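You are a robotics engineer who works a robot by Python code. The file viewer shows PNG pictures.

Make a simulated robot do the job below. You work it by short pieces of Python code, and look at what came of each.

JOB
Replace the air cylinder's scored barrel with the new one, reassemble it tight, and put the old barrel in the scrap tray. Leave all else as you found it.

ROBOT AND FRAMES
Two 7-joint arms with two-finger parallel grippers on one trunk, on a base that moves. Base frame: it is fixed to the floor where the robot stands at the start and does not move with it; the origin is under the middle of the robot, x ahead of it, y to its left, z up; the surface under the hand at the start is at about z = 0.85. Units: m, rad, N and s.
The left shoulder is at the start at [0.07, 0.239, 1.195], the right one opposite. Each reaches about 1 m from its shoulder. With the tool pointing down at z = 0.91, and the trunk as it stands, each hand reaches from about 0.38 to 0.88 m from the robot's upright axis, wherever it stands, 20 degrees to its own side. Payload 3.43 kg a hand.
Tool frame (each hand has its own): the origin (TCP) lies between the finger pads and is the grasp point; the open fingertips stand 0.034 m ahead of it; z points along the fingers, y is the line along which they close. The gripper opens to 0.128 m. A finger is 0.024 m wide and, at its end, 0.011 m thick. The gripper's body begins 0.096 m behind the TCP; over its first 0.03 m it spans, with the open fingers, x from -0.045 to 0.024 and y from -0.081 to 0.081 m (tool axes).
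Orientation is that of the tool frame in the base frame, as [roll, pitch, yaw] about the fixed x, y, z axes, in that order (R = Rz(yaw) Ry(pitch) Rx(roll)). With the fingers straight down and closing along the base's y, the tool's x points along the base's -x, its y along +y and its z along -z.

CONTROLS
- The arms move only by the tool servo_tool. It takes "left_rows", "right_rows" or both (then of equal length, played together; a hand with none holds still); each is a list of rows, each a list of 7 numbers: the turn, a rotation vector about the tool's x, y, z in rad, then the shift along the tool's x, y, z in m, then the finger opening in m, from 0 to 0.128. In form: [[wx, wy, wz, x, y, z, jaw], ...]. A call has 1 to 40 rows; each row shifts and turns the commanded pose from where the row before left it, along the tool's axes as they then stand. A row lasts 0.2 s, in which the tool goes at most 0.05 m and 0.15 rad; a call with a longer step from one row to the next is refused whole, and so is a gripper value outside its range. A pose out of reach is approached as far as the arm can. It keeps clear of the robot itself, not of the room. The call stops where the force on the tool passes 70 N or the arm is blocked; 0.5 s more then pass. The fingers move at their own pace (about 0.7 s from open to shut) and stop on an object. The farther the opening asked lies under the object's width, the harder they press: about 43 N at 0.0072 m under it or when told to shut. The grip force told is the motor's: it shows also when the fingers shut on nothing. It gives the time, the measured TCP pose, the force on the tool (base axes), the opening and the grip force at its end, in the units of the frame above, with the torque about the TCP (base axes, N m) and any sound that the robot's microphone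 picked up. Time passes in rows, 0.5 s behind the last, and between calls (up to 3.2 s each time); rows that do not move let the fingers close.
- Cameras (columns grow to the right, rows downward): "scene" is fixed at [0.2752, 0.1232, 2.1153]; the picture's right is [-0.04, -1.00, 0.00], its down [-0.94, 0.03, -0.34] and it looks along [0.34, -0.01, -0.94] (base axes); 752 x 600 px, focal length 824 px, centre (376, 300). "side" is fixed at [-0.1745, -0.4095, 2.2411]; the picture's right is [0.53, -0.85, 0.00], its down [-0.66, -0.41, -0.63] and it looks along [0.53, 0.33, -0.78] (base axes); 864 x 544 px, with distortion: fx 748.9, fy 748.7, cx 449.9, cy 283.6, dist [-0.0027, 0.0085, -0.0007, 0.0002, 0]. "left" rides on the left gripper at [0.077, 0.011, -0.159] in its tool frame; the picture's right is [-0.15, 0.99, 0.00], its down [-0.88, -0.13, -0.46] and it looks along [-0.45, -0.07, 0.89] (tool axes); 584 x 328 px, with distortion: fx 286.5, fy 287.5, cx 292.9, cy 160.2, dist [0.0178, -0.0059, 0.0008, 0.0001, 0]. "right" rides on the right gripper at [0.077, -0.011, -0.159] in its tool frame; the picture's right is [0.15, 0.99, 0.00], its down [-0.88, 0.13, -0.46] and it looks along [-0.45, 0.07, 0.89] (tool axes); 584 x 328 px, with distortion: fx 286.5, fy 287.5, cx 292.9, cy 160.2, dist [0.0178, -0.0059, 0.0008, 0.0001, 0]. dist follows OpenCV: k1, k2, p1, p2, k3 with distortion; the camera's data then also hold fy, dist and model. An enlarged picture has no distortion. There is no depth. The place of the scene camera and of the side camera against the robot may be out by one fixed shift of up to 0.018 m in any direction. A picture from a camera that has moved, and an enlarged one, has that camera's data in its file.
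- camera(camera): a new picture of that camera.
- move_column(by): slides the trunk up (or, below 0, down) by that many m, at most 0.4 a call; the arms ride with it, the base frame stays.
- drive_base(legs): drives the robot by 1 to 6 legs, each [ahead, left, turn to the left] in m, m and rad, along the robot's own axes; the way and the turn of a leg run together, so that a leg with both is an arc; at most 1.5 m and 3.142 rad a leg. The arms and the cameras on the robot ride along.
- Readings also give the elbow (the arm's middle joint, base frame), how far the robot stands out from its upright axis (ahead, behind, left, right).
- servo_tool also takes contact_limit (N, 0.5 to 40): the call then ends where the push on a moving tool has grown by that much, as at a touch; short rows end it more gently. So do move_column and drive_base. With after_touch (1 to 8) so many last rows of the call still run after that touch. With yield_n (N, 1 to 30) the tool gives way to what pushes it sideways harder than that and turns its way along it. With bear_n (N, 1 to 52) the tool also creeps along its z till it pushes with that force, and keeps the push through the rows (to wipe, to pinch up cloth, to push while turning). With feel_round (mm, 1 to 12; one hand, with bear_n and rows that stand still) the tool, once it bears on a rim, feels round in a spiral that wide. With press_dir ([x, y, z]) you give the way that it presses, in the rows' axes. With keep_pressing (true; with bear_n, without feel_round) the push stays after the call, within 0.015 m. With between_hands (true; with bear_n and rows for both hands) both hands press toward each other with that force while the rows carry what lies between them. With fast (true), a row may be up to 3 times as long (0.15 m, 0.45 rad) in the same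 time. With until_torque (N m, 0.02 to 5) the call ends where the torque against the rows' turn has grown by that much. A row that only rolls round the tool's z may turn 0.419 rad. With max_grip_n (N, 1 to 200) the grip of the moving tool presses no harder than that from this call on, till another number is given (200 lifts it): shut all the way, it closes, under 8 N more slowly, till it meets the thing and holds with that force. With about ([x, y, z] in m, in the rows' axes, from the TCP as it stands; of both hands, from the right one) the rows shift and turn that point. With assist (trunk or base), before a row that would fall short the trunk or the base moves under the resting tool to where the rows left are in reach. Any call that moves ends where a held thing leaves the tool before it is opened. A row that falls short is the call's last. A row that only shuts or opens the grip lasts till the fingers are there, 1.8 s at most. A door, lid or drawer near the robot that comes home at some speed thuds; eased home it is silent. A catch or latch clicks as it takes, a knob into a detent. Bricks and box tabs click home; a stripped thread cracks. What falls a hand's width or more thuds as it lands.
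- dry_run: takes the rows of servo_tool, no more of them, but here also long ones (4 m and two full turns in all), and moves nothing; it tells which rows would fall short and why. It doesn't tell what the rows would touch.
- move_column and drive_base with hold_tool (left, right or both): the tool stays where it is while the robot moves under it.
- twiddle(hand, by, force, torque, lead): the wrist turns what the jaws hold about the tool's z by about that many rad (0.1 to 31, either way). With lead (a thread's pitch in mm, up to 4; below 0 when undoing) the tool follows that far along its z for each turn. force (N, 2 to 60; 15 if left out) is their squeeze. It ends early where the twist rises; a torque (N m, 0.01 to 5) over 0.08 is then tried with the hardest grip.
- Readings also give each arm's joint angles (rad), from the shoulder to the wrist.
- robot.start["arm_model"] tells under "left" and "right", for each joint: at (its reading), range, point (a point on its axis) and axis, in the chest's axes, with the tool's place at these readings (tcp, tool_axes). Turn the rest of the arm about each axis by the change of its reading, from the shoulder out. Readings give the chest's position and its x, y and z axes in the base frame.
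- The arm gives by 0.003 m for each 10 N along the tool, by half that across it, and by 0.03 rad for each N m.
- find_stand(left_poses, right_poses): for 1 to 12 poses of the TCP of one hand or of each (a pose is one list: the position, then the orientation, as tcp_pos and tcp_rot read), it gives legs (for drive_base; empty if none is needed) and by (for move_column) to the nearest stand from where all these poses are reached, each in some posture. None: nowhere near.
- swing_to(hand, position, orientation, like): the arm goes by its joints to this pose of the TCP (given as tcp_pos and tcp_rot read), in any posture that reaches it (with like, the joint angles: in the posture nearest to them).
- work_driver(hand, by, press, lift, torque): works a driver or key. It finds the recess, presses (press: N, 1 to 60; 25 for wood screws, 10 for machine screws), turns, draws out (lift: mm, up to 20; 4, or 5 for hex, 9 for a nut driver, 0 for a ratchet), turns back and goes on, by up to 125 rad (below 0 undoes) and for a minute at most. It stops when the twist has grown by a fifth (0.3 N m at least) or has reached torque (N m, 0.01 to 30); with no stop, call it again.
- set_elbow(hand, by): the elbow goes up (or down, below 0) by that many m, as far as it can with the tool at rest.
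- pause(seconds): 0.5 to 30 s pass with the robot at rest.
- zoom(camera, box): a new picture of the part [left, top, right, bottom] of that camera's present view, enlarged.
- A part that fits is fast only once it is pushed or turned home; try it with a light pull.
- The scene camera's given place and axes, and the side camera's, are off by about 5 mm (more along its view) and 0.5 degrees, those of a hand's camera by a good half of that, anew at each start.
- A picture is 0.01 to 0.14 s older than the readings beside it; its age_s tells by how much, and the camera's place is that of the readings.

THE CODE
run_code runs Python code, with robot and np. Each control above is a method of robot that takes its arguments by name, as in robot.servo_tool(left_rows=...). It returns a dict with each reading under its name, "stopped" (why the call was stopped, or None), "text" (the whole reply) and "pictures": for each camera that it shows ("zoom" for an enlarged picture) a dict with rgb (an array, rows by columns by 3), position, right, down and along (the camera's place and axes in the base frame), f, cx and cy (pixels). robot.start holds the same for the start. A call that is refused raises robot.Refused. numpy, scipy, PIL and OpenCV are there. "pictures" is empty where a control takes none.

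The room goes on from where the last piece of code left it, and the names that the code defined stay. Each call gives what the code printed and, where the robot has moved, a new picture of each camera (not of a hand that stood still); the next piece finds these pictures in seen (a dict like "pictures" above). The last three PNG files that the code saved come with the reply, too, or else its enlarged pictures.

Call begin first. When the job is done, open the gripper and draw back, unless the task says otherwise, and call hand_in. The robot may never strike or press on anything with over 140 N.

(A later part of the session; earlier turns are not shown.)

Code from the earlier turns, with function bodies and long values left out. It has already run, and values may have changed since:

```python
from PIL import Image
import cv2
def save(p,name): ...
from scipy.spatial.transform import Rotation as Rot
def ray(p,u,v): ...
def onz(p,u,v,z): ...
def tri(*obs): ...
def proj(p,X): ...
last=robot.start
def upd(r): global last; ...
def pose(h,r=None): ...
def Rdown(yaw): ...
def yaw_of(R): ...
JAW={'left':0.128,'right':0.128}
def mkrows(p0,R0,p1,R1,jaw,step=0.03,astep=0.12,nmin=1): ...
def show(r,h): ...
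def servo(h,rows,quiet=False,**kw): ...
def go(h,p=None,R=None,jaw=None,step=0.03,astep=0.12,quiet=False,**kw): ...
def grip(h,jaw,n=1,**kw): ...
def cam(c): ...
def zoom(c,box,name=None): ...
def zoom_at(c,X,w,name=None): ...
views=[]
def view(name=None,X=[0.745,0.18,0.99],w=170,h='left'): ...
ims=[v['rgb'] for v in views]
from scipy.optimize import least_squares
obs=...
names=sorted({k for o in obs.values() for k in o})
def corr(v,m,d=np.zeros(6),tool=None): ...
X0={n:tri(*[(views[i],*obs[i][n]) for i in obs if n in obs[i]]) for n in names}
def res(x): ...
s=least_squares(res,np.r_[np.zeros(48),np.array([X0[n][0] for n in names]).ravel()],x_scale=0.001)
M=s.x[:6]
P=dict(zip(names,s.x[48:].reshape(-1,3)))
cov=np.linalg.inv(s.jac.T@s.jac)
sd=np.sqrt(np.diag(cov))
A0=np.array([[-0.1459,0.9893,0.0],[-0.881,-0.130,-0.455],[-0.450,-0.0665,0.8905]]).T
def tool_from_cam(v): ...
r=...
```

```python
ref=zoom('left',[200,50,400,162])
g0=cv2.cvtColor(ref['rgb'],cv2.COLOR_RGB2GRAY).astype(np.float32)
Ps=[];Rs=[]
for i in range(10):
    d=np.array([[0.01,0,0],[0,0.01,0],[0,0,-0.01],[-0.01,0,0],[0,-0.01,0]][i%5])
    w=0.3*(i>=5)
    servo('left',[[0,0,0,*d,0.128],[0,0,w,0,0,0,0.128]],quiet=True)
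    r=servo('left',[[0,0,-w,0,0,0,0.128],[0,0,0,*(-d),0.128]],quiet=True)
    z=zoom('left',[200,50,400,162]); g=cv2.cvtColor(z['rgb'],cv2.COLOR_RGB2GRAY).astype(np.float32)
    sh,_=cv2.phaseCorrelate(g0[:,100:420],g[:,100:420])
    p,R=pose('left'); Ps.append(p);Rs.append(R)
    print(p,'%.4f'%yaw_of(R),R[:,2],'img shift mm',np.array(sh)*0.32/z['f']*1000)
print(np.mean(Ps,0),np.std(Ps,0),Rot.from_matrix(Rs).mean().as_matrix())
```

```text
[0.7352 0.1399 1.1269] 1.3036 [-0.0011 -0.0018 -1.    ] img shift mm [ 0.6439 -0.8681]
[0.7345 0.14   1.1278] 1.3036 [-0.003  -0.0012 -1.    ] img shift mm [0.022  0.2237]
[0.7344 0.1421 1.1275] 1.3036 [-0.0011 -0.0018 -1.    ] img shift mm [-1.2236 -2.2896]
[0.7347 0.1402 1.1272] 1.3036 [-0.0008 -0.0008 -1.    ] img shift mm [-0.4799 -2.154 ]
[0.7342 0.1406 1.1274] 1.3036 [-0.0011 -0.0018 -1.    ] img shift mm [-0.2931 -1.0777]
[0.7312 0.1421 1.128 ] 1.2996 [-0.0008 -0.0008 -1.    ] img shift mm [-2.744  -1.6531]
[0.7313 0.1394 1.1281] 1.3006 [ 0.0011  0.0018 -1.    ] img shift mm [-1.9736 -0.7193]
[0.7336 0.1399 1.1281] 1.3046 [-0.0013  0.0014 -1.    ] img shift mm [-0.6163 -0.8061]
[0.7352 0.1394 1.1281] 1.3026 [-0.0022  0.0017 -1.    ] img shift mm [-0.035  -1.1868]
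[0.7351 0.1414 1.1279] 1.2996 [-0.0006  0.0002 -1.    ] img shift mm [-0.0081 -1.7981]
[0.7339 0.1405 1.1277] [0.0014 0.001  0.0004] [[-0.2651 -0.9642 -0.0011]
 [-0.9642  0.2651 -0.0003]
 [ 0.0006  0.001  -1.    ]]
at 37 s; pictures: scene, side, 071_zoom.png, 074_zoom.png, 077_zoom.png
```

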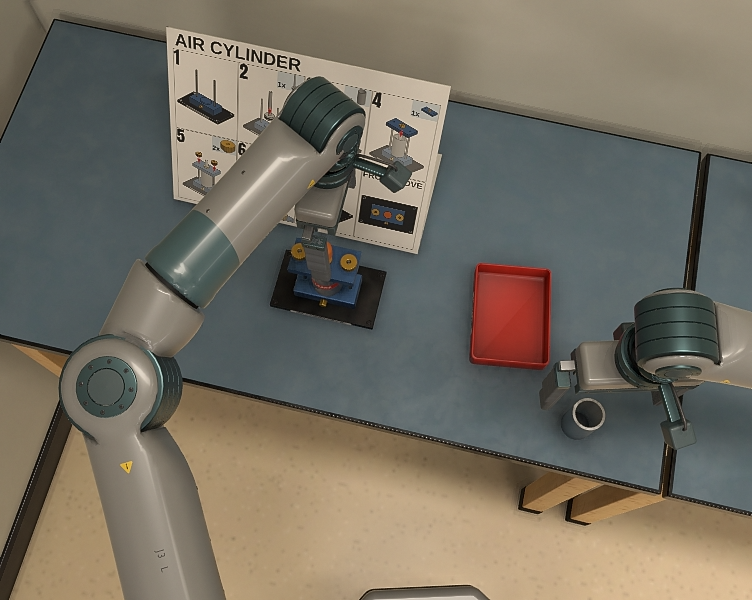

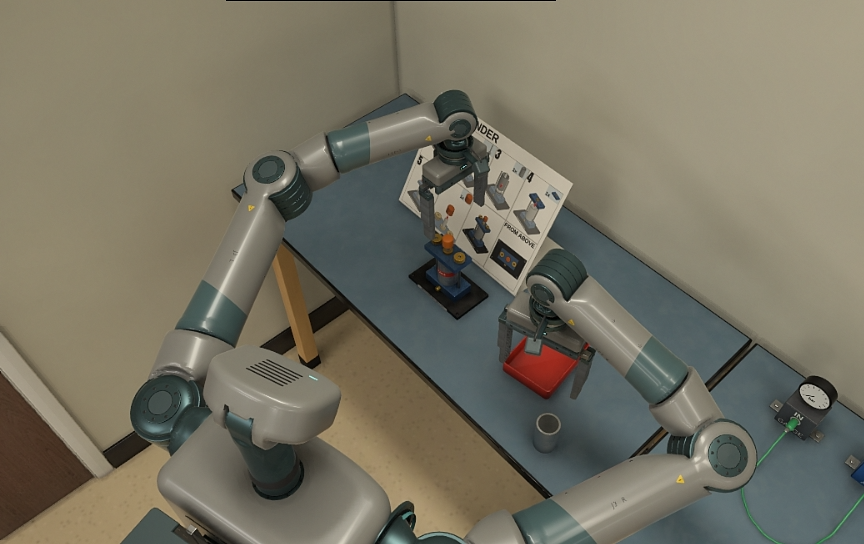

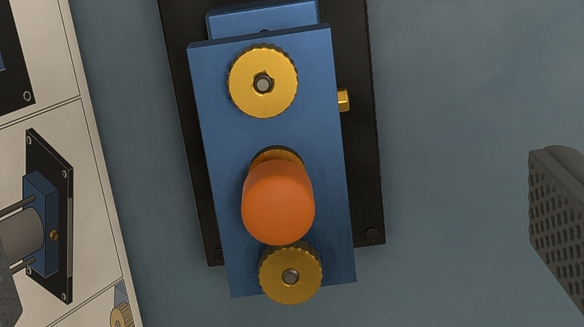

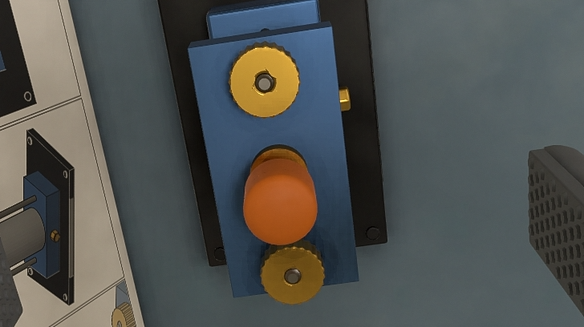

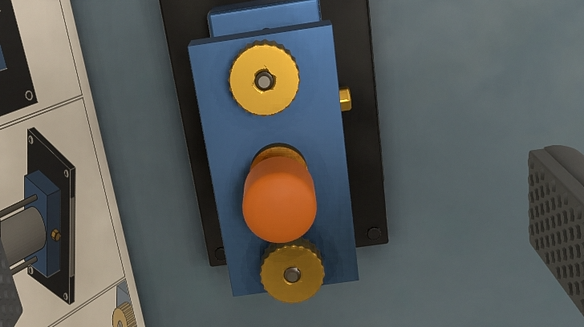

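```python
YN=yaw_of(Rdown(0)); e=P['sL']-P['sR']; e2=(P['BL']+P['FL']-P['BR']-P['FR']); print(np.arctan2(-e[0],e[1]),np.arctan2(-e2[0],e2[1]),np.linalg.norm(e[:2]),np.linalg.norm(e2)/2,np.linalg.norm(P['BL']-P['FL']))
Y0=-0.277; YN=Y0+np.pi/2
C=(P['sL']+P['sR'])/2; C[2]=0; print(C,(P['BL']+P['FL']+P['BR']+P['FR'])/4)
def wait(h='left',s=0.5,quiet=False):
    r=upd(robot.pause(seconds=s))
    if not quiet: show(r,h); print('    meanF',r.get(h+'_mean force'))
    return r
go('left',C+[0,0,1.08],YN,jaw=0.06)
for i in range(3): wait()
for k in range(3):
    go('left',C+[0,0,1.08],YN); wait()
```

```text
-0.27754900622989154 -0.2767616764746256 0.07317826135496143 0.09843210051392698 0.05083411766889012
[0.7376 0.159  0.    ] [0.7376 0.1589 0.979 ]
left t 37.9 p [0.7368 0.1575 1.0779] yaw 1.292 z [-0.001   0.0024 -1.    ] F [0.0, 0.6, -0.2] T [0.0, 0.0, -0.01] w 0.0603 g 0.0  
left t 38.4 p [0.7367 0.1576 1.0779] yaw 1.292 z [-0.0015  0.0004 -1.    ] F [0.2, 0.2, 0.7] T [0.0, 0.02, -0.01] w 0.0603 g 0.0  
    meanF [0.25, -0.12, -0.3]
left t 38.9 p [0.7368 0.1576 1.078 ] yaw 1.292 z [-0.0015  0.0004 -1.    ] F [0.4, 0.0, 0.2] T [0.0, -0.03, 0.02] w 0.0603 g 0.0  
    meanF [0.01, 0.29, 0.25]
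left t 39.4 p [0.7368 0.1576 1.078 ] yaw 1.292 z [-0.0015  0.0004 -1.    ] F [0.7, -0.6, -0.3] T [0.02, 0.01, 0.0] w 0.0603 g 0.1  
    meanF [0.25, 0.36, -0.12]
left t 40.2 p [0.7381 0.1591 1.0806] yaw 1.299 z [ 0.0054 -0.0015 -1.    ] F [-0.3, 0.0, 0.7] T [0.04, 0.04, -0.01] w 0.0603 g 0.1  
left t 40.7 p [0.7381 0.1592 1.0806] yaw 1.301 z [ 0.0057 -0.0005 -1.    ] F [0.2, 0.0, 0.3] T [0.0, -0.02, -0.02] w 0.0603 g 0.0  
    meanF [-0.35, -0.01, 0.14]
left t 41.3 p [0.7377 0.159  1.0807] yaw 1.292 z [-0.0028 -0.0002 -1.    ] F [0.4, -0.6, 0.0] T [0.0, 0.02, -0.02] w 0.0603 g 0.1  
left t 41.8 p [0.7378 0.1589 1.0806] yaw 1.292 z [-0.0028 -0.0002 -1.    ] F [0.8, 1.0, 0.7] T [0.02, 0.0, -0.01] w 0.0603 g 0.1  
    meanF [-0.47, -0.32, 0.15]
left t 42.4 p [0.737  0.159  1.0796] yaw 1.292 z [-0.0028 -0.0002 -1.    ] F [0.1, 0.4, -0.6] T [-0.03, 0.02, 0.01] w 0.0603 g 0.0  
left t 42.9 p [0.7371 0.1593 1.0793] yaw 1.292 z [-0.0028 -0.0002 -1.    ] F [-0.2, 0.0, 0.9] T [0.0, 0.02, 0.0] w 0.0603 g 0.0  
    meanF [-0.65, 0.4, 0.41]
at 43 s; pictures: scene, left, side
```

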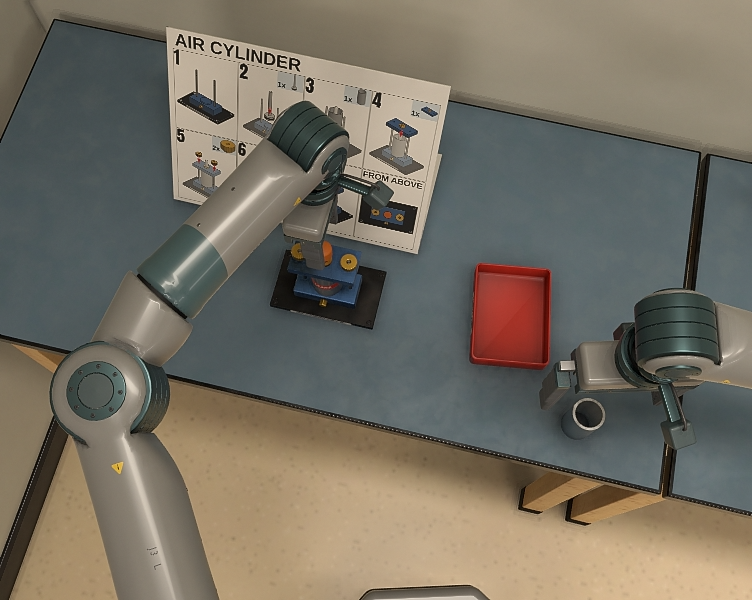

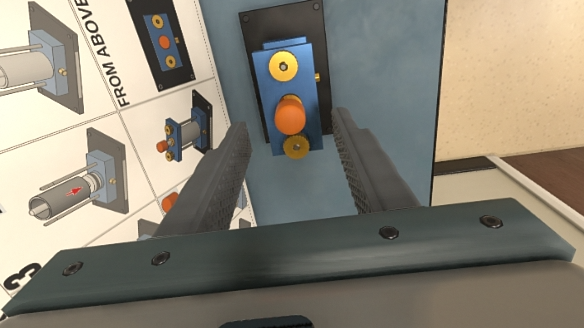

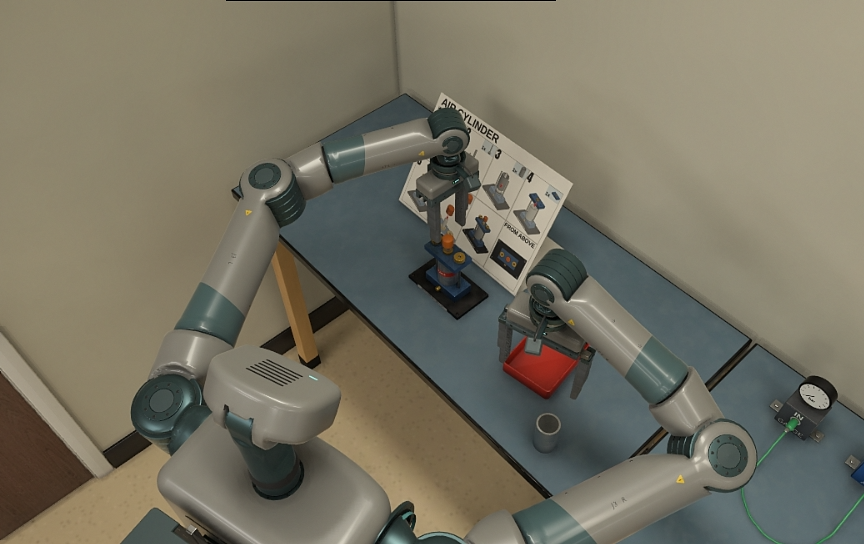

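```python
grip('left',0.0,max_grip_n=20)
fz=zoom('left',[240,80,350,142],'a.png'); fz['tool']=tool_from_cam(fz)
def down(h,d,lim=4,step=0.002,jaw=None,**kw):
    p,R=pose(h); n=int(np.ceil(abs(d)/step)); v=R.T@np.array([0,0,-d/n])
    rows=[[0,0,0,*map(float,v),JAW[h] if jaw is None else jaw]]*n
    for i in range(0,n,40):
        r=servo(h,rows[i:i+40],contact_limit=lim,**kw)
        if r['stopped']: break
    return r
r=down('left',0.035,3)
wait()
zoom_at('side',[0.748,0.177,1.02],144,'b.png');
```

```text
left t 45.8 p [0.7368 0.159  1.0791] yaw 1.292 z [-0.0022  0.0017 -1.    ] F [-0.3, -1.1, -0.3] T [-0.04, 0.02, 0.05] w 0.0 g 0.2  
left t 49.2 p [0.7361 0.159  1.057 ] yaw 1.292 z [-0.0022  0.0017 -1.    ] F [-0.5, 0.5, 1.0] T [0.01, -0.03, 0.03] w 0.0 g 0.0 STOP: stopped in row 15 (left hand): the force on the tool changed by as much as was asked; the commanded pose now lies on the row's line, as far along as the tool got
left t 49.8 p [0.736  0.1589 1.057 ] yaw 1.292 z [-0.0022  0.0017 -1.    ] F [-0.4, 0.4, 0.7] T [-0.02, 0.0, 0.01] w 0.0 g 0.1  
    meanF [0.13, 0.09, 0.67]
at 50 s; pictures: scene, left, side, a.png, b.png
```

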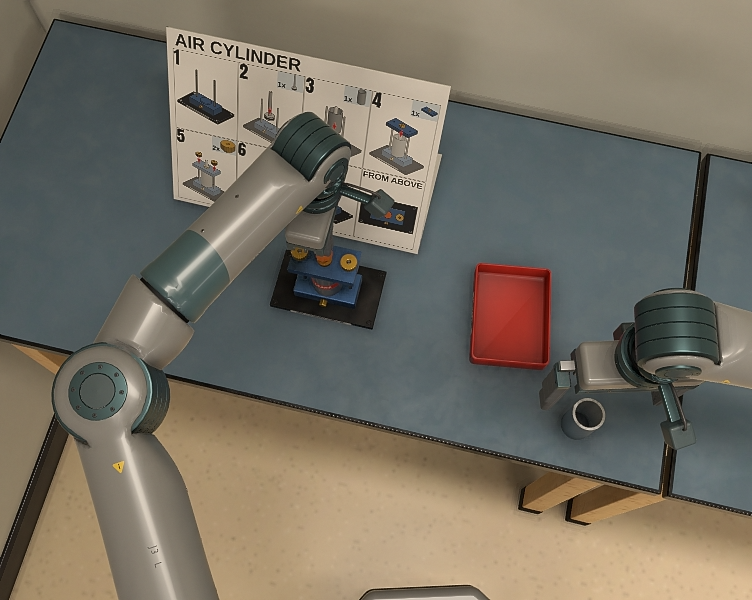

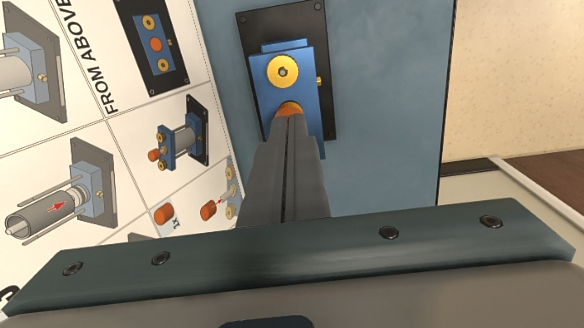

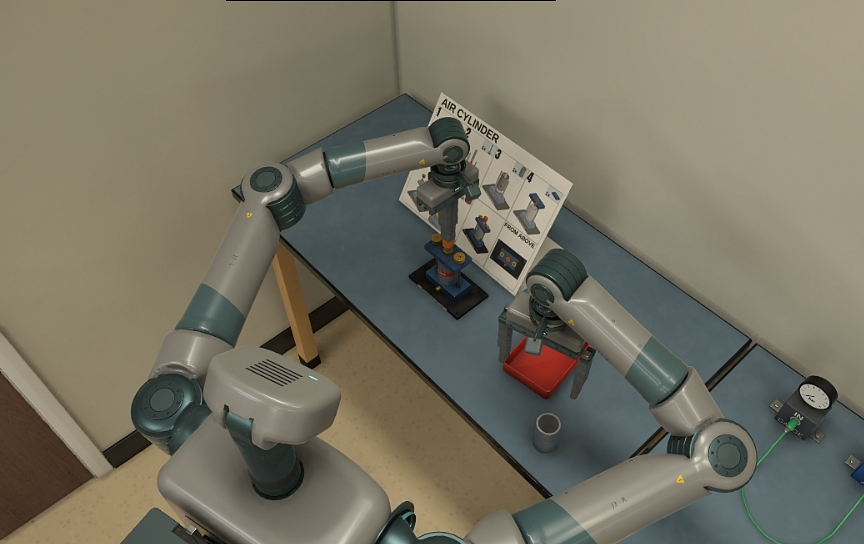

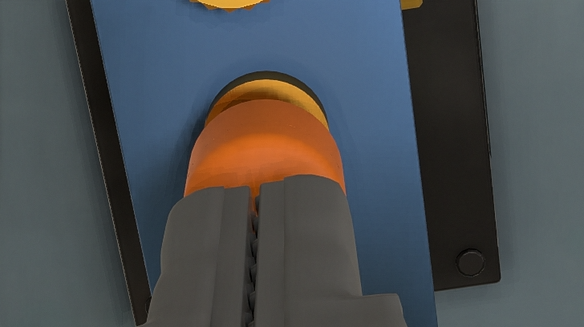

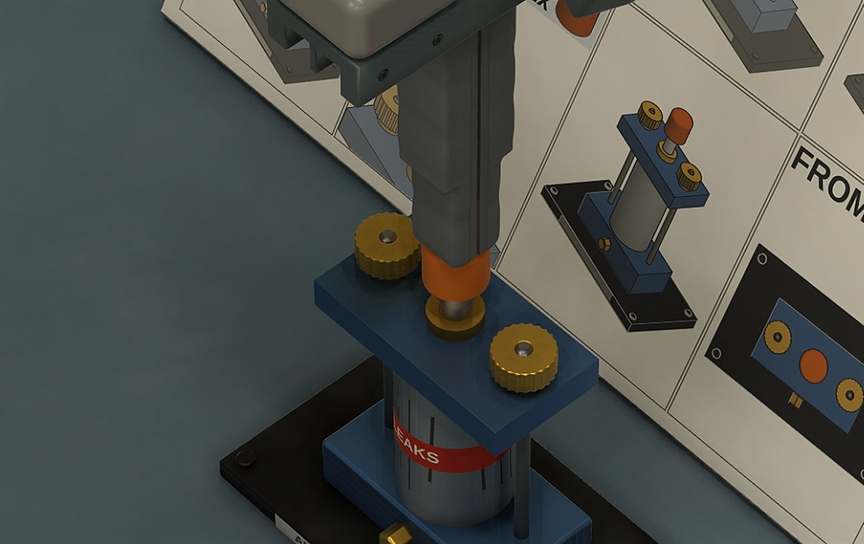

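```python
def fine(h,p,R,tol=0.0005,n=3,jaw=None,quiet=True):
    p=np.array(p,float)
    if np.isscalar(R): R=Rdown(R)
    go(h,p,R,jaw=jaw,quiet=True)
    for i in range(n):
        wait(h,0.5,True)
        p0,R0=pose(h); err=p-p0; ea=Rot.from_matrix(R@R0.T).as_rotvec()
        if np.linalg.norm(err[:2])<tol and abs(err[2])<2*tol and np.linalg.norm(ea)<0.008: break
        go(h,p0+0.8*err,Rot.from_rotvec(0.5*ea).as_matrix()@R0,quiet=True)
    show(last,h)
go('left',C+[0,0,1.066],YN); grip('left',0.05)
fine('left',C+[0,0,1.041],YN)
z1=zoom('left',[220,70,370,154],'a.png')
grip('left',0.0,max_grip_n=25); wait(s=1)
z2=zoom('left',[220,70,370,154],'b.png')
zoom_at('side',[0.748,0.177,1.02],144,'c.png');
```

```text
left t 50.6 p [0.7394 0.1595 1.0655] yaw 1.293 z [ 0.0024 -0.0048 -1.    ] F [0.3, -0.3, 0.2] T [0.0, 0.0, 0.03] w 0.0 g 0.0  
left t 51.4 p [0.739  0.1597 1.066 ] yaw 1.293 z [ 0.0018 -0.0068 -1.    ] F [0.5, -0.7, 0.4] T [-0.01, -0.02, 0.01] w 0.0499 g 0.0  
left t 55.6 p [0.7392 0.1583 1.0421] yaw 1.300 z [-0.0008 -0.005  -1.    ] F [-0.5, -0.3, -0.9] T [0.02, -0.02, 0.01] w 0.0499 g 0.1  
left t 57.2 p [0.7393 0.1581 1.042 ] yaw 1.299 z [-0.0018 -0.0005 -1.    ] F [1.5, 0.9, 1.1] T [-0.02, -0.01, 0.01] w 0.024 g 25.7  
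left t 58.2 p [0.7393 0.158  1.042 ] yaw 1.299 z [-0.0008 -0.0008 -1.    ] F [2.5, 0.9, 0.7] T [0.01, -0.07, 0.02] w 0.0242 g 25.0  
    meanF [2.35, 0.49, 0.44]
at 58 s; pictures: scene, left, side, a.png, b.png, c.png
```

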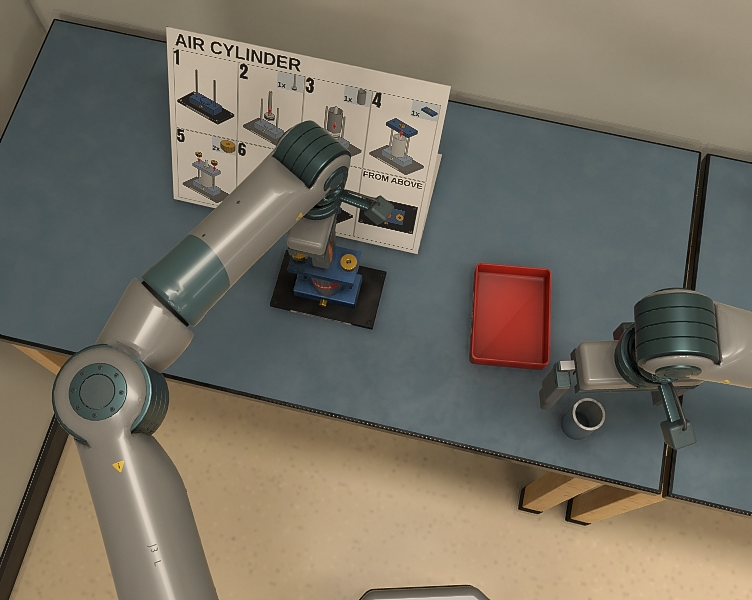

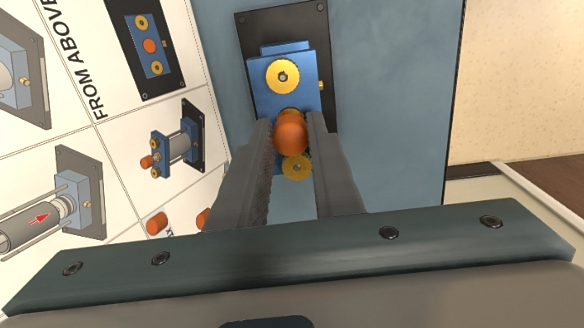

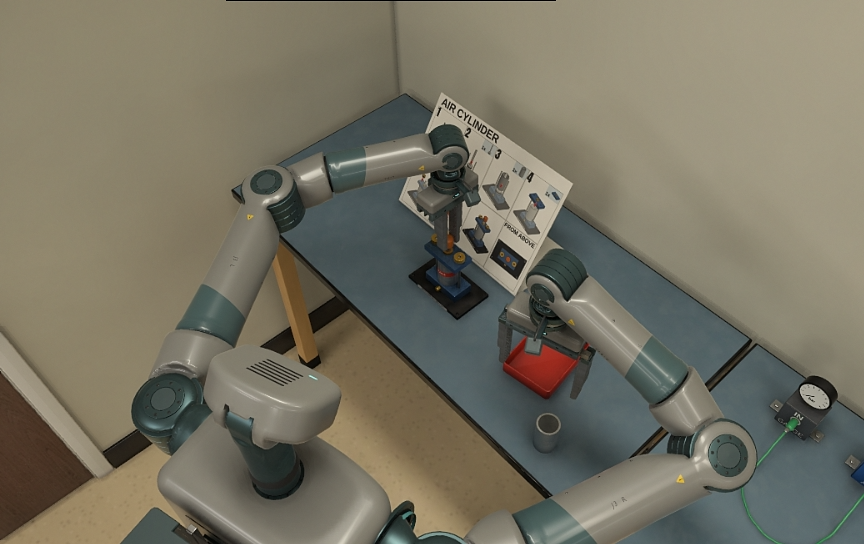

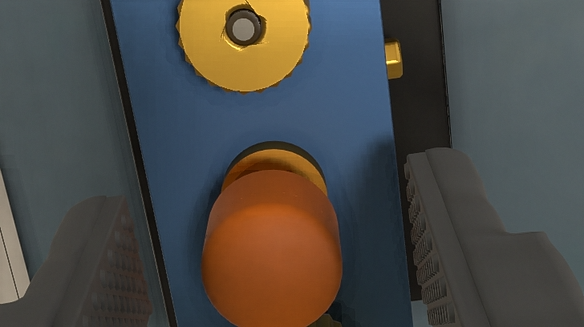

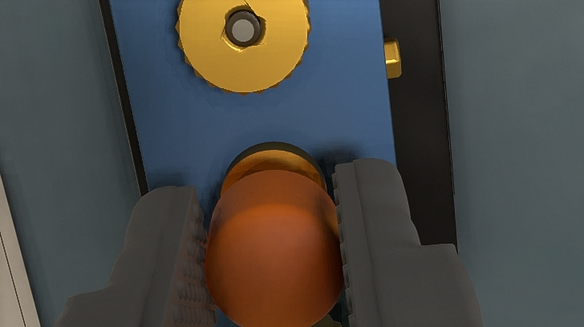

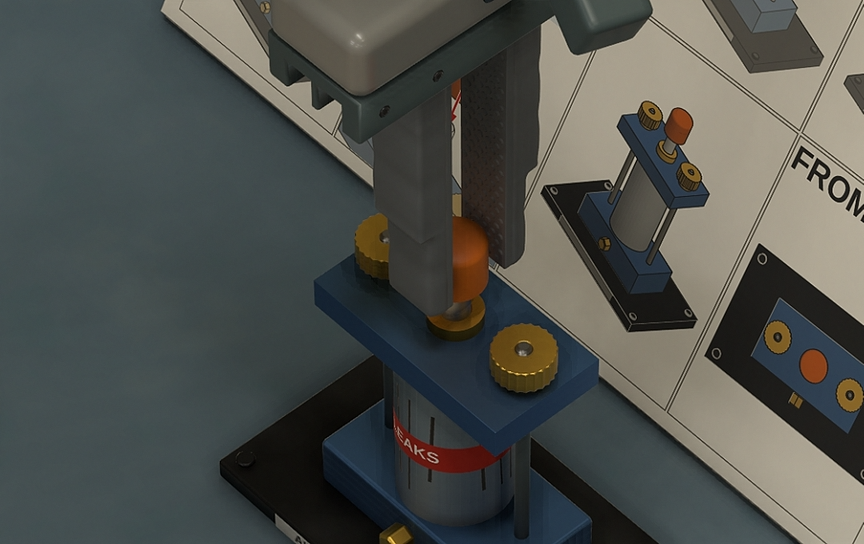

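```python
capgrip=pose('left'); capview=z2
for i in range(3):
    r=down('left',-0.005,12,step=0.001)
    if r['stopped']: break
wait()
zoom_at('side',[0.748,0.177,1.02],144,'c.png');
```

```text
left t 59.7 p [0.7368 0.1581 1.0467] yaw 1.299 z [-0.0018 -0.0005 -1.    ] F [2.3, 0.8, -3.7] T [0.01, -0.07, -0.02] w 0.0242 g 24.8  
left t 61.3 p [0.7373 0.158  1.0507] yaw 1.299 z [-0.0018 -0.0005 -1.    ] F [-1.0, 0.8, -1.5] T [-0.01, -0.04, -0.01] w 0.0242 g 25.3  
left t 62.7 p [0.7375 0.1584 1.0552] yaw 1.299 z [-0.0037  0.     -1.    ] F [-0.5, 0.6, -1.9] T [0.04, 0.07, -0.01] w 0.0242 g 24.9  
left t 63.2 p [0.7376 0.1585 1.0554] yaw 1.299 z [-0.0037  0.     -1.    ] F [-0.7, 0.6, -2.2] T [0.06, 0.05, -0.01] w 0.0242 g 25.1  
    meanF [-0.26, 0.56, -1.74]
at 63 s; pictures: scene, left, side, c.png
```

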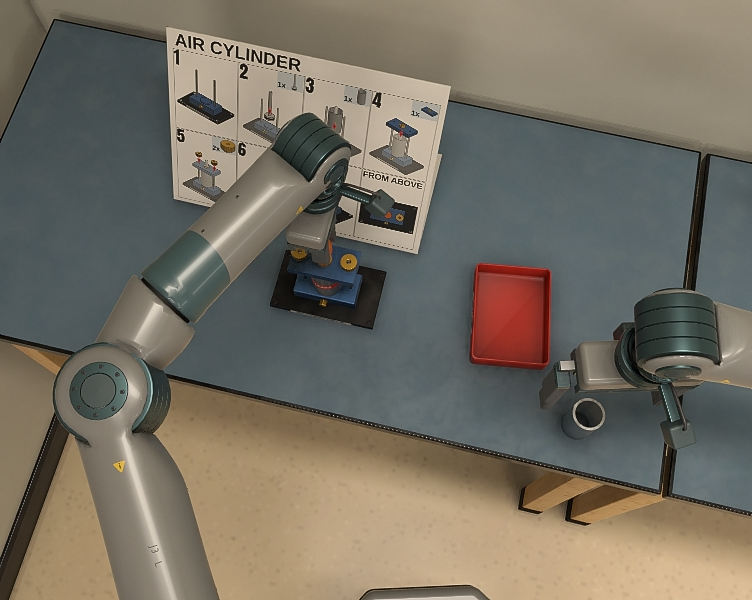

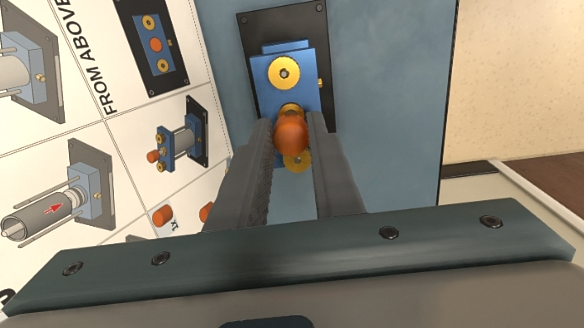

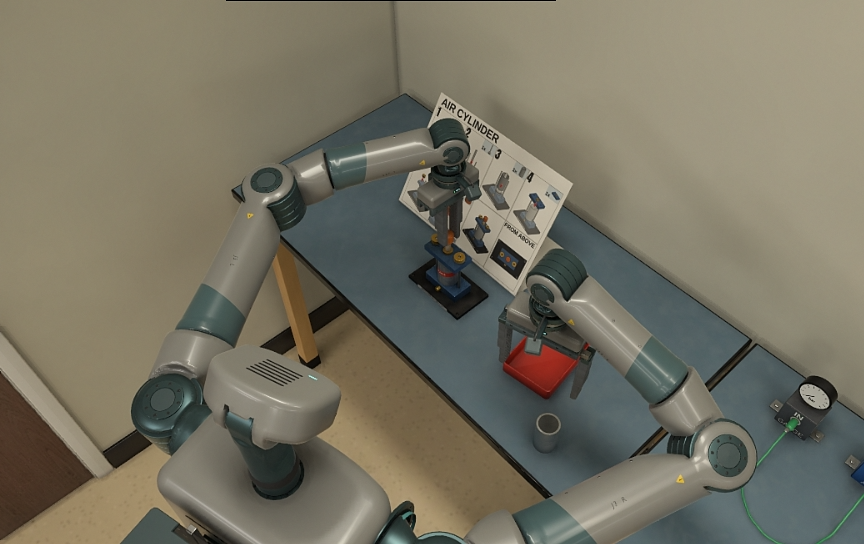

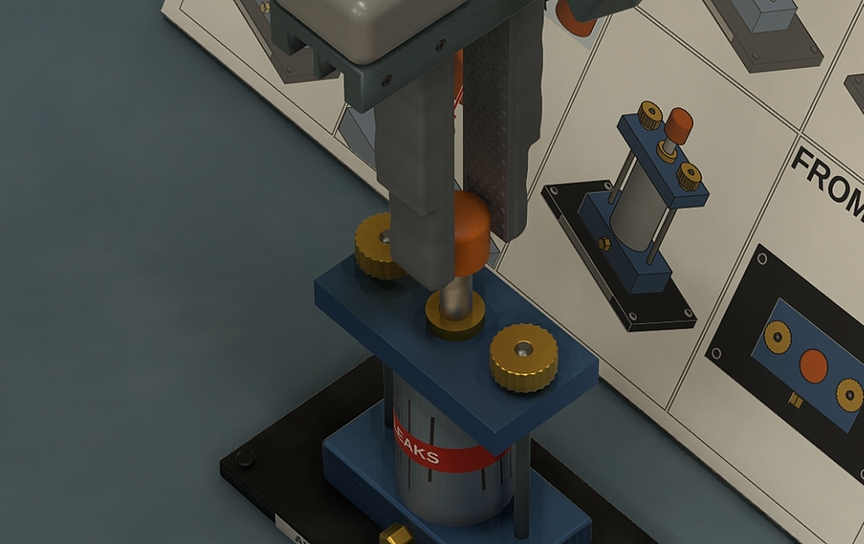

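```python
for i in range(6):
    r=down('left',-0.008,10,step=0.001)
    if r['stopped']: break
wait()
zoom_at('side',[0.748,0.177,1.04],144,'c.png');
```

```text
left t 65.2 p [0.7375 0.1584 1.0648] yaw 1.299 z [-0.0023 -0.0025 -1.    ] F [0.3, 0.1, -1.8] T [-0.01, 0.02, 0.01] w 0.0242 g 25.7  
left t 67.2 p [0.7377 0.1568 1.0727] yaw 1.299 z [-0.0032  0.0019 -1.    ] F [-0.8, 0.2, -2.3] T [0.08, 0.02, -0.02] w 0.0242 g 25.0  
left t 69.1 p [0.7367 0.1588 1.0797] yaw 1.299 z [-0.0037  0.     -1.    ] F [0.1, 0.4, -1.9] T [0.0, 0.0, 0.0] w 0.0242 g 25.1  
left t 70.9 p [0.7371 0.1569 1.0857] yaw 1.299 z [-0.0037  0.     -1.    ] F [-1.0, -0.1, -2.0] T [0.0, 0.07, -0.04] w 0.0242 g 25.1  
left t 72.9 p [0.7379 0.157  1.0953] yaw 1.299 z [-0.0037  0.     -1.    ] F [1.3, -0.1, -3.9] T [0.0, -0.07, 0.02] w 0.0242 g 24.9  
left t 75.2 p [0.7384 0.1582 1.1054] yaw 1.299 z [-0.0018 -0.0005 -1.    ] F [-0.3, -0.4, -1.4] T [0.01, 0.0, 0.0] w 0.0242 g 25.2  
left t 75.7 p [0.7382 0.1583 1.1053] yaw 1.299 z [-0.0018 -0.0005 -1.    ] F [-0.8, -0.3, 0.9] T [-0.01, -0.01, 0.0] w 0.0242 g 25.2  
    meanF [-0.01, -0.32, -0.35]
at 76 s; pictures: scene, left, side, c.png
```

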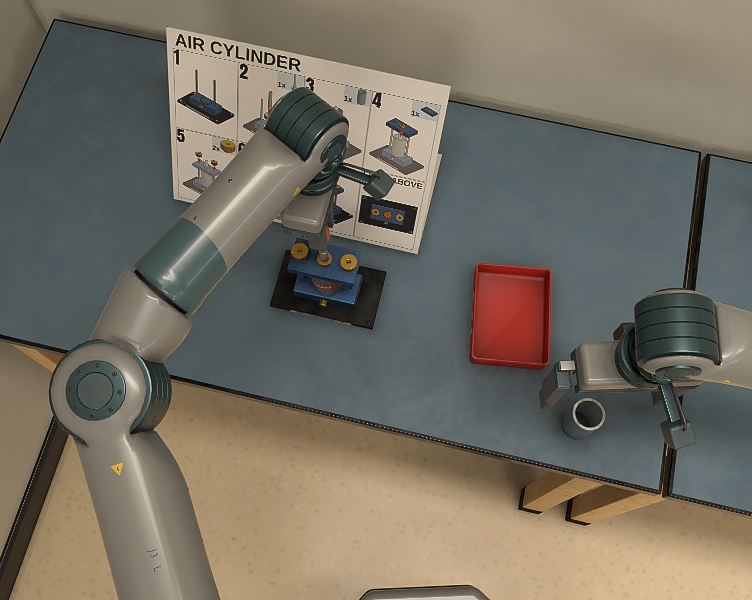

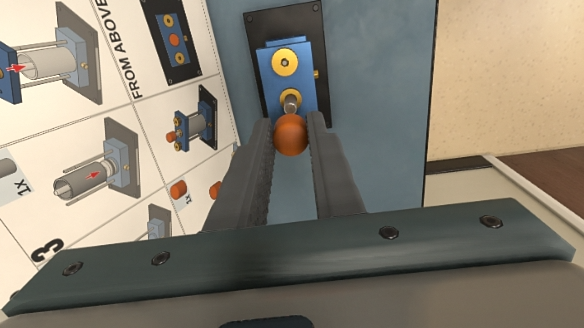

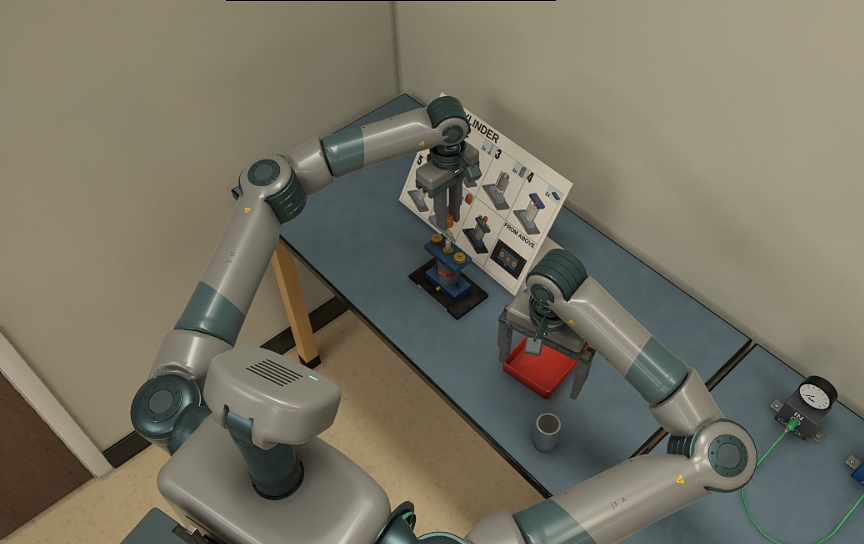

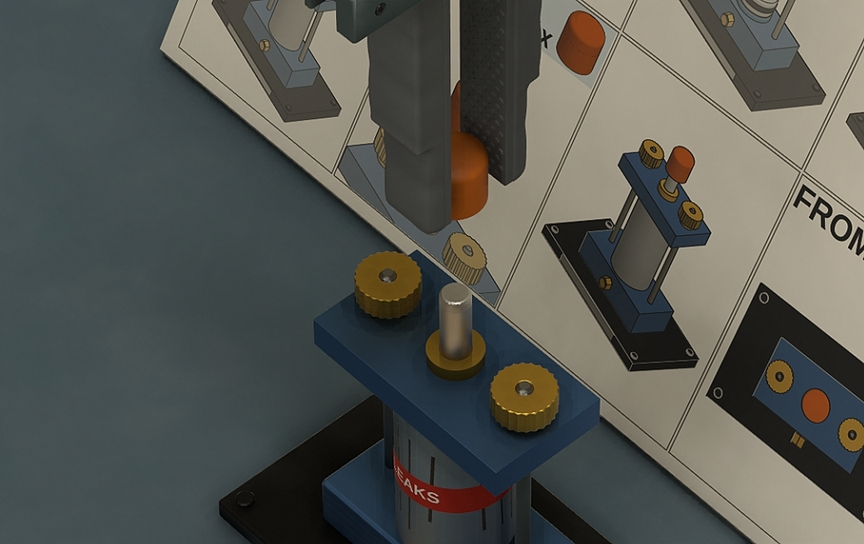

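```python
N=np.array([np.cos(Y0),np.sin(Y0),0]); E=np.array([-np.sin(Y0),np.cos(Y0),0])
def W(n,e,z): return C+n*N+e*E+np.array([0,0,z])
def NE(p): d=np.array(p)-C; return np.array([d@N,d@E,p[2]])
capheld=zoom('left',[220,70,370,154],'a.png')
go('left',W(-0.04,0.32,1.105),YN)
go('left',W(-0.04,0.32,0.93),YN)
fine('left',W(-0.04,0.32,0.905),YN,tol=0.001)
r=down('left',0.025,3,step=0.001); wait()
zoom('left',[220,70,370,154],'b.png');
```

```text
left t 78.6 p [0.7857 0.4807 1.1032] yaw 1.298 z [ 0.0026  0.0034 -1.    ] F [-0.6, -0.3, -0.3] T [-0.01, 0.03, 0.02] w 0.0242 g 25.0  
left t 81.1 p [0.7871 0.4749 0.9307] yaw 1.288 z [-0.0005 -0.004  -1.    ] F [0.2, -0.8, 0.7] T [-0.01, 0.0, -0.03] w 0.0242 g 24.9  
left t 83.5 p [0.7864 0.4784 0.9064] yaw 1.297 z [ 0.0007 -0.0033 -1.    ] F [-0.3, 0.5, -0.4] T [-0.02, 0.03, -0.01] w 0.0242 g 24.8  
left t 88.2 p [0.7867 0.4776 0.8884] yaw 1.296 z [-0.0004  0.0043 -1.    ] F [0.2, 0.2, 1.5] T [-0.03, 0.01, 0.0] w 0.0242 g 25.1 STOP: stopped in row 21 (left hand): the force on the tool changed by as much as was asked; the commanded pose now lies on the row's line, as far along as the tool got
left t 88.7 p [0.7862 0.4773 0.8884] yaw 1.296 z [ 0.0005  0.004  -1.    ] F [0.6, -0.7, 0.9] T [-0.01, -0.01, 0.02] w 0.0242 g 25.0  
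    meanF [-0.09, 0.57, 1.46]
at 89 s; pictures: scene, left, side, a.png, b.png
```

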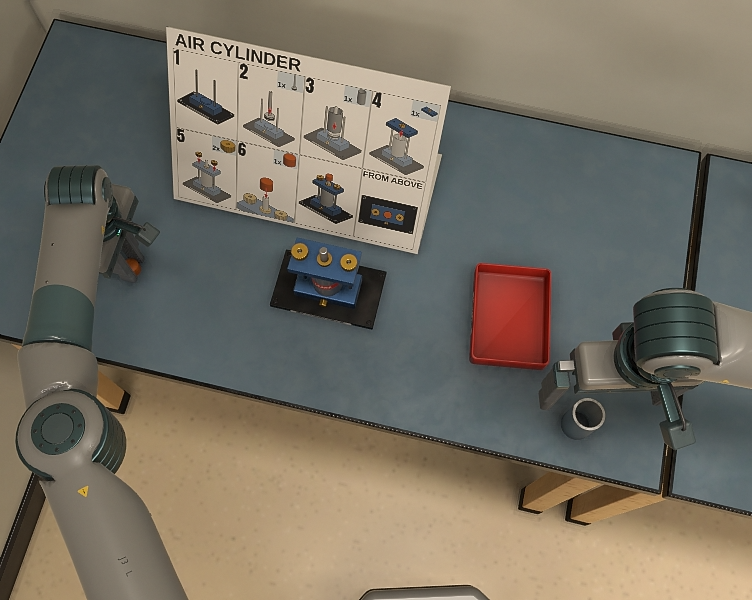

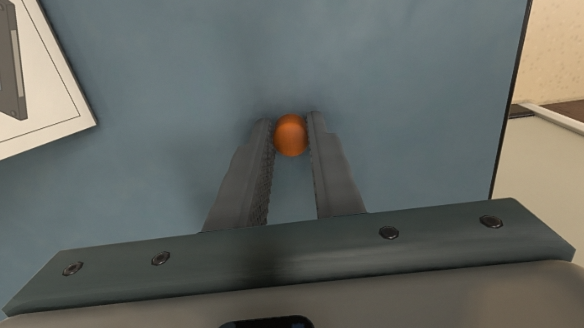

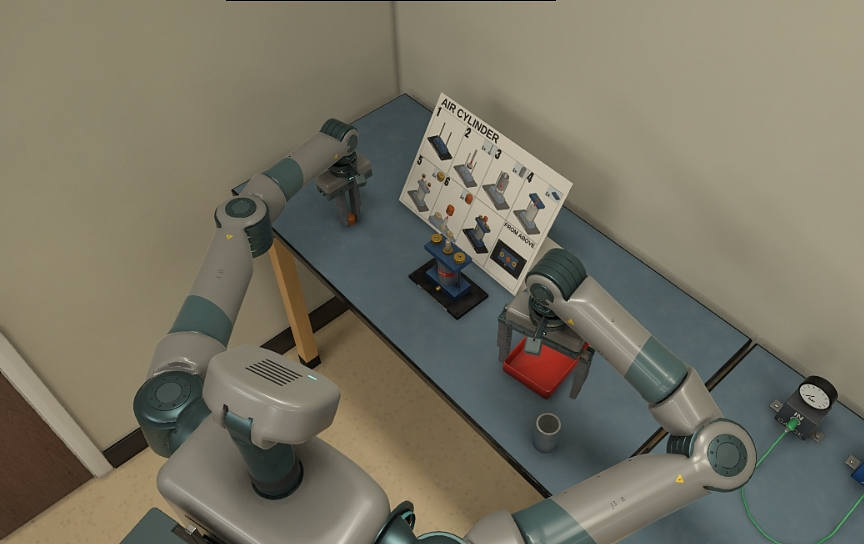

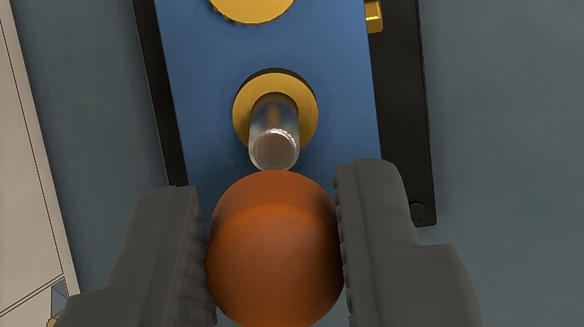

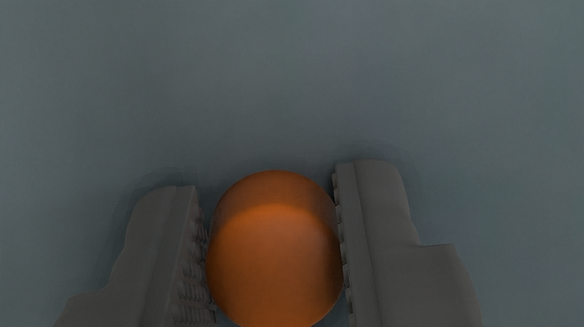

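```python
cap_park=pose('left')
grip('left',0.045)
go('left',cap_park[0]+[0,0,0.03],cap_park[1],step=0.015)
capparkview=zoom('left',[220,70,370,154],'a.png')
go('left',W(-0.04,0.32,1.08),YN)
SL=np.r_[P['sL'][:2],0]; SR=np.r_[P['sR'][:2],0]
go('left',SL+[0,0,1.075],YN,jaw=0.036)
fine('left',SL+[0,0,1.04],YN)
def cz(box=[220,70,370,154],name=None):
    v=zoom('left',box,name); v['tool']=tool_from_cam(v); return corr(v,M)
q=cz(name='b.png')
print(proj(q,SL+[0,0,0.995]))
qf=corr(fz,M); p,R=fz['tool']
for x in [(0.012,0,0.034),(0.012,0.011,0.034),(0.012,-0.011,0.034),(0.012,0,0.01)]: print(x,proj(qf,p+R@np.array(x)))
zoom_at('side',[0.748,0.177,1.02],144,'c.png');
```

```text
left t 89.2 p [0.7856 0.4761 0.8886] yaw 1.296 z [-0.001   0.0024 -1.    ] F [0.6, 0.6, 0.2] T [0.04, -0.02, 0.01] w 0.045 g 0.1  
left t 90.3 p [0.7858 0.4794 0.9178] yaw 1.296 z [-0.0004  0.0043 -1.    ] F [0.5, -1.0, 0.1] T [-0.05, 0.01, 0.02] w 0.045 g 0.1  
left t 92.8 p [0.7841 0.4768 1.0787] yaw 1.291 z [-0.0007  0.0033 -1.    ] F [-0.3, -0.6, -0.4] T [0.0, 0.02, 0.02] w 0.045 g 0.1  
left t 96.1 p [0.751  0.1944 1.0746] yaw 1.294 z [-0.0005 -0.004  -1.    ] F [-0.3, 0.1, -0.3] T [0.01, 0.02, 0.01] w 0.0358 g 0.0  
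left t 100.5 p [0.7473 0.1946 1.0397] yaw 1.301 z [-0.0019  0.0067 -1.    ] F [-0.5, 0.8, 0.3] T [0.0, 0.01, -0.01] w 0.0358 g 0.0  
[269.2293 215.4168]
(0.012, 0, 0.034) [257.3875 183.415 ]
(0.012, 0.011, 0.034) [339.9556 171.6751]
(0.012, -0.011, 0.034) [175.4195 195.0697]
(0.012, 0, 0.01) [254.5658 247.2905]
at 101 s; pictures: scene, left, side, a.png, b.png, c.png
```

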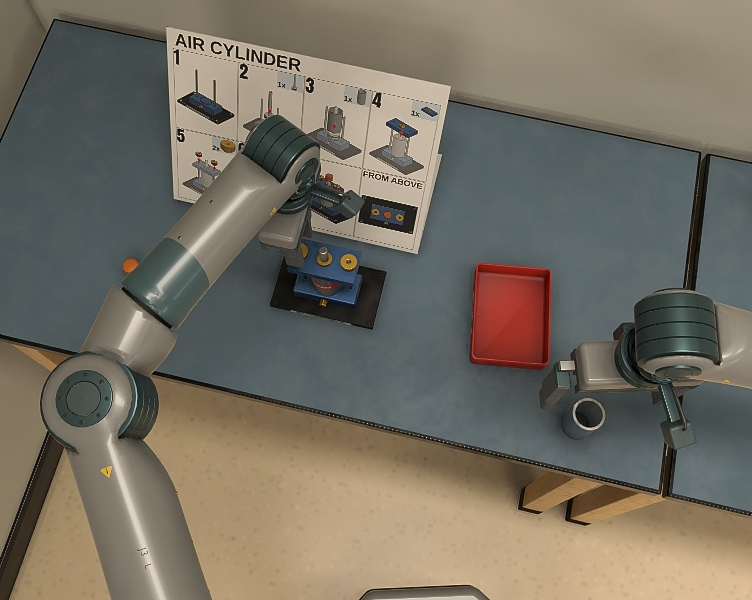

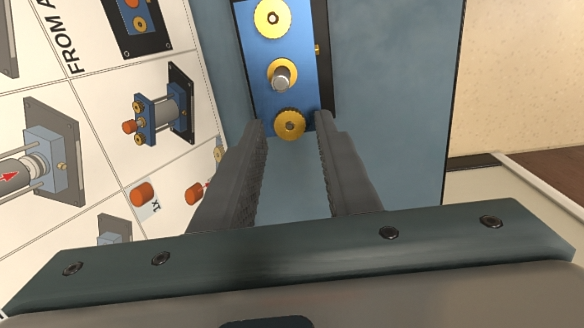

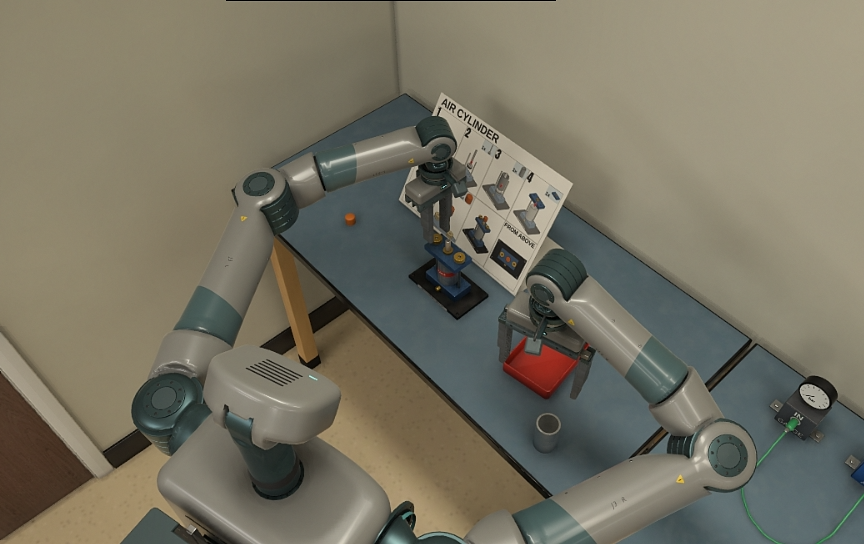

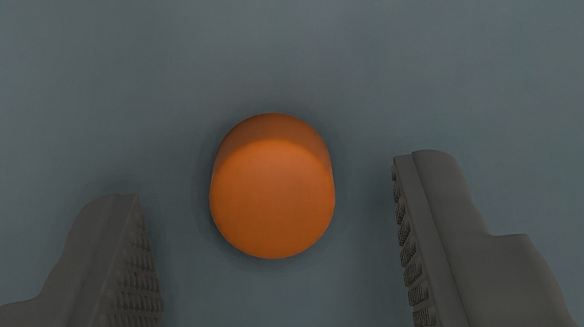

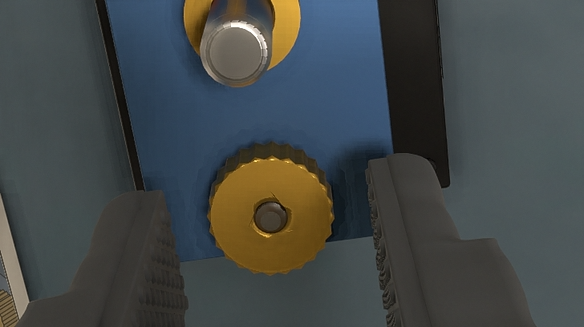

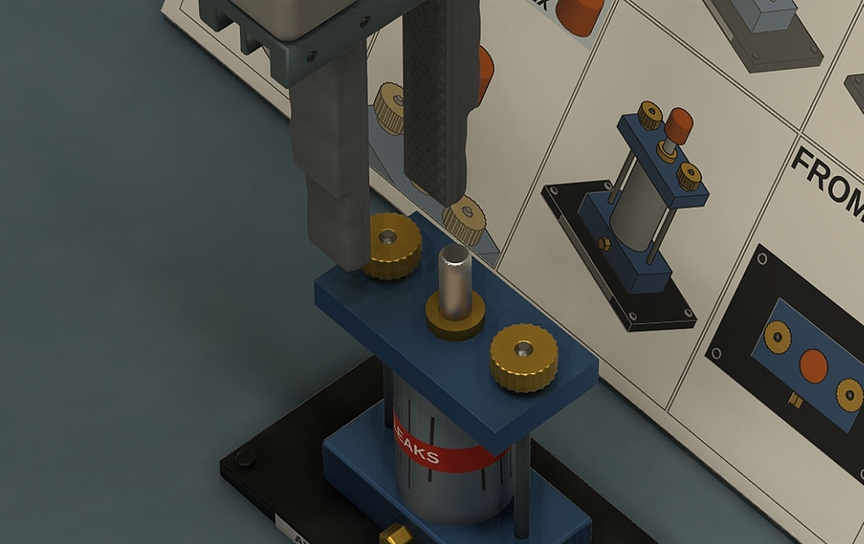

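```python
r=down('left',0.032,3,step=0.001); wait()
zpl=pose('left')[0][2]; print('plate top',zpl-0.034)
go('left',SL+[0,0,zpl+0.004],YN)
fine('left',SL+[0,0,zpl+0.004],YN-0.4)
grip('left',0.0,max_grip_n=200); wait(s=1)
q=cz(name='b.png')
zoom_at('side',[0.748,0.177,1.02],144,'c.png');
```

```text
left t 107.6 p [0.7465 0.1968 1.011 ] yaw 1.301 z [-0.0013  0.0087 -1.    ] F [-0.2, 0.9, 0.8] T [0.02, -0.01, 0.02] w 0.0355 g 0.1 STOP: stopped in row 32 (left hand): the force on the tool changed by as much as was asked; the commanded pose now lies on the row's line, as far along as the tool got
left t 108.1 p [0.7467 0.1966 1.011 ] yaw 1.299 z [-0.0013  0.0087 -1.    ] F [-0.5, 0.2, 0.3] T [0.03, 0.0, -0.01] w 0.0361 g 0.0  
    meanF [-0.48, 0.5, 0.51]
plate top 0.9769999999999999
left t 108.9 p [0.7484 0.1923 1.0165] yaw 1.295 z [ 0.0011 -0.0055 -1.    ] F [-0.2, -0.3, -0.2] T [0.01, 0.01, -0.01] w 0.0361 g 0.0  
left t 113.6 p [0.7477 0.1939 1.0139] yaw 0.893 z [ 0.0061  0.0002 -1.    ] F [-0.1, 0.3, 0.6] T [-0.01, -0.01, 0.0] w 0.0361 g 0.0  
left t 114.3 p [0.7474 0.1939 1.0139] yaw 0.893 z [ 0.0065 -0.004  -1.    ] F [-0.1, 0.0, -0.3] T [0.02, 0.02, -0.03] w 0.0237 g 43.3  
left t 115.3 p [0.7474 0.1939 1.0139] yaw 0.893 z [ 0.0065 -0.004  -1.    ] F [-1.8, -0.2, 0.4] T [-0.01, 0.02, 0.02] w 0.0237 g 43.0  
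    meanF [-0.84, 0.58, 0.03]
at 115 s; pictures: scene, left, side, b.png, c.png
```

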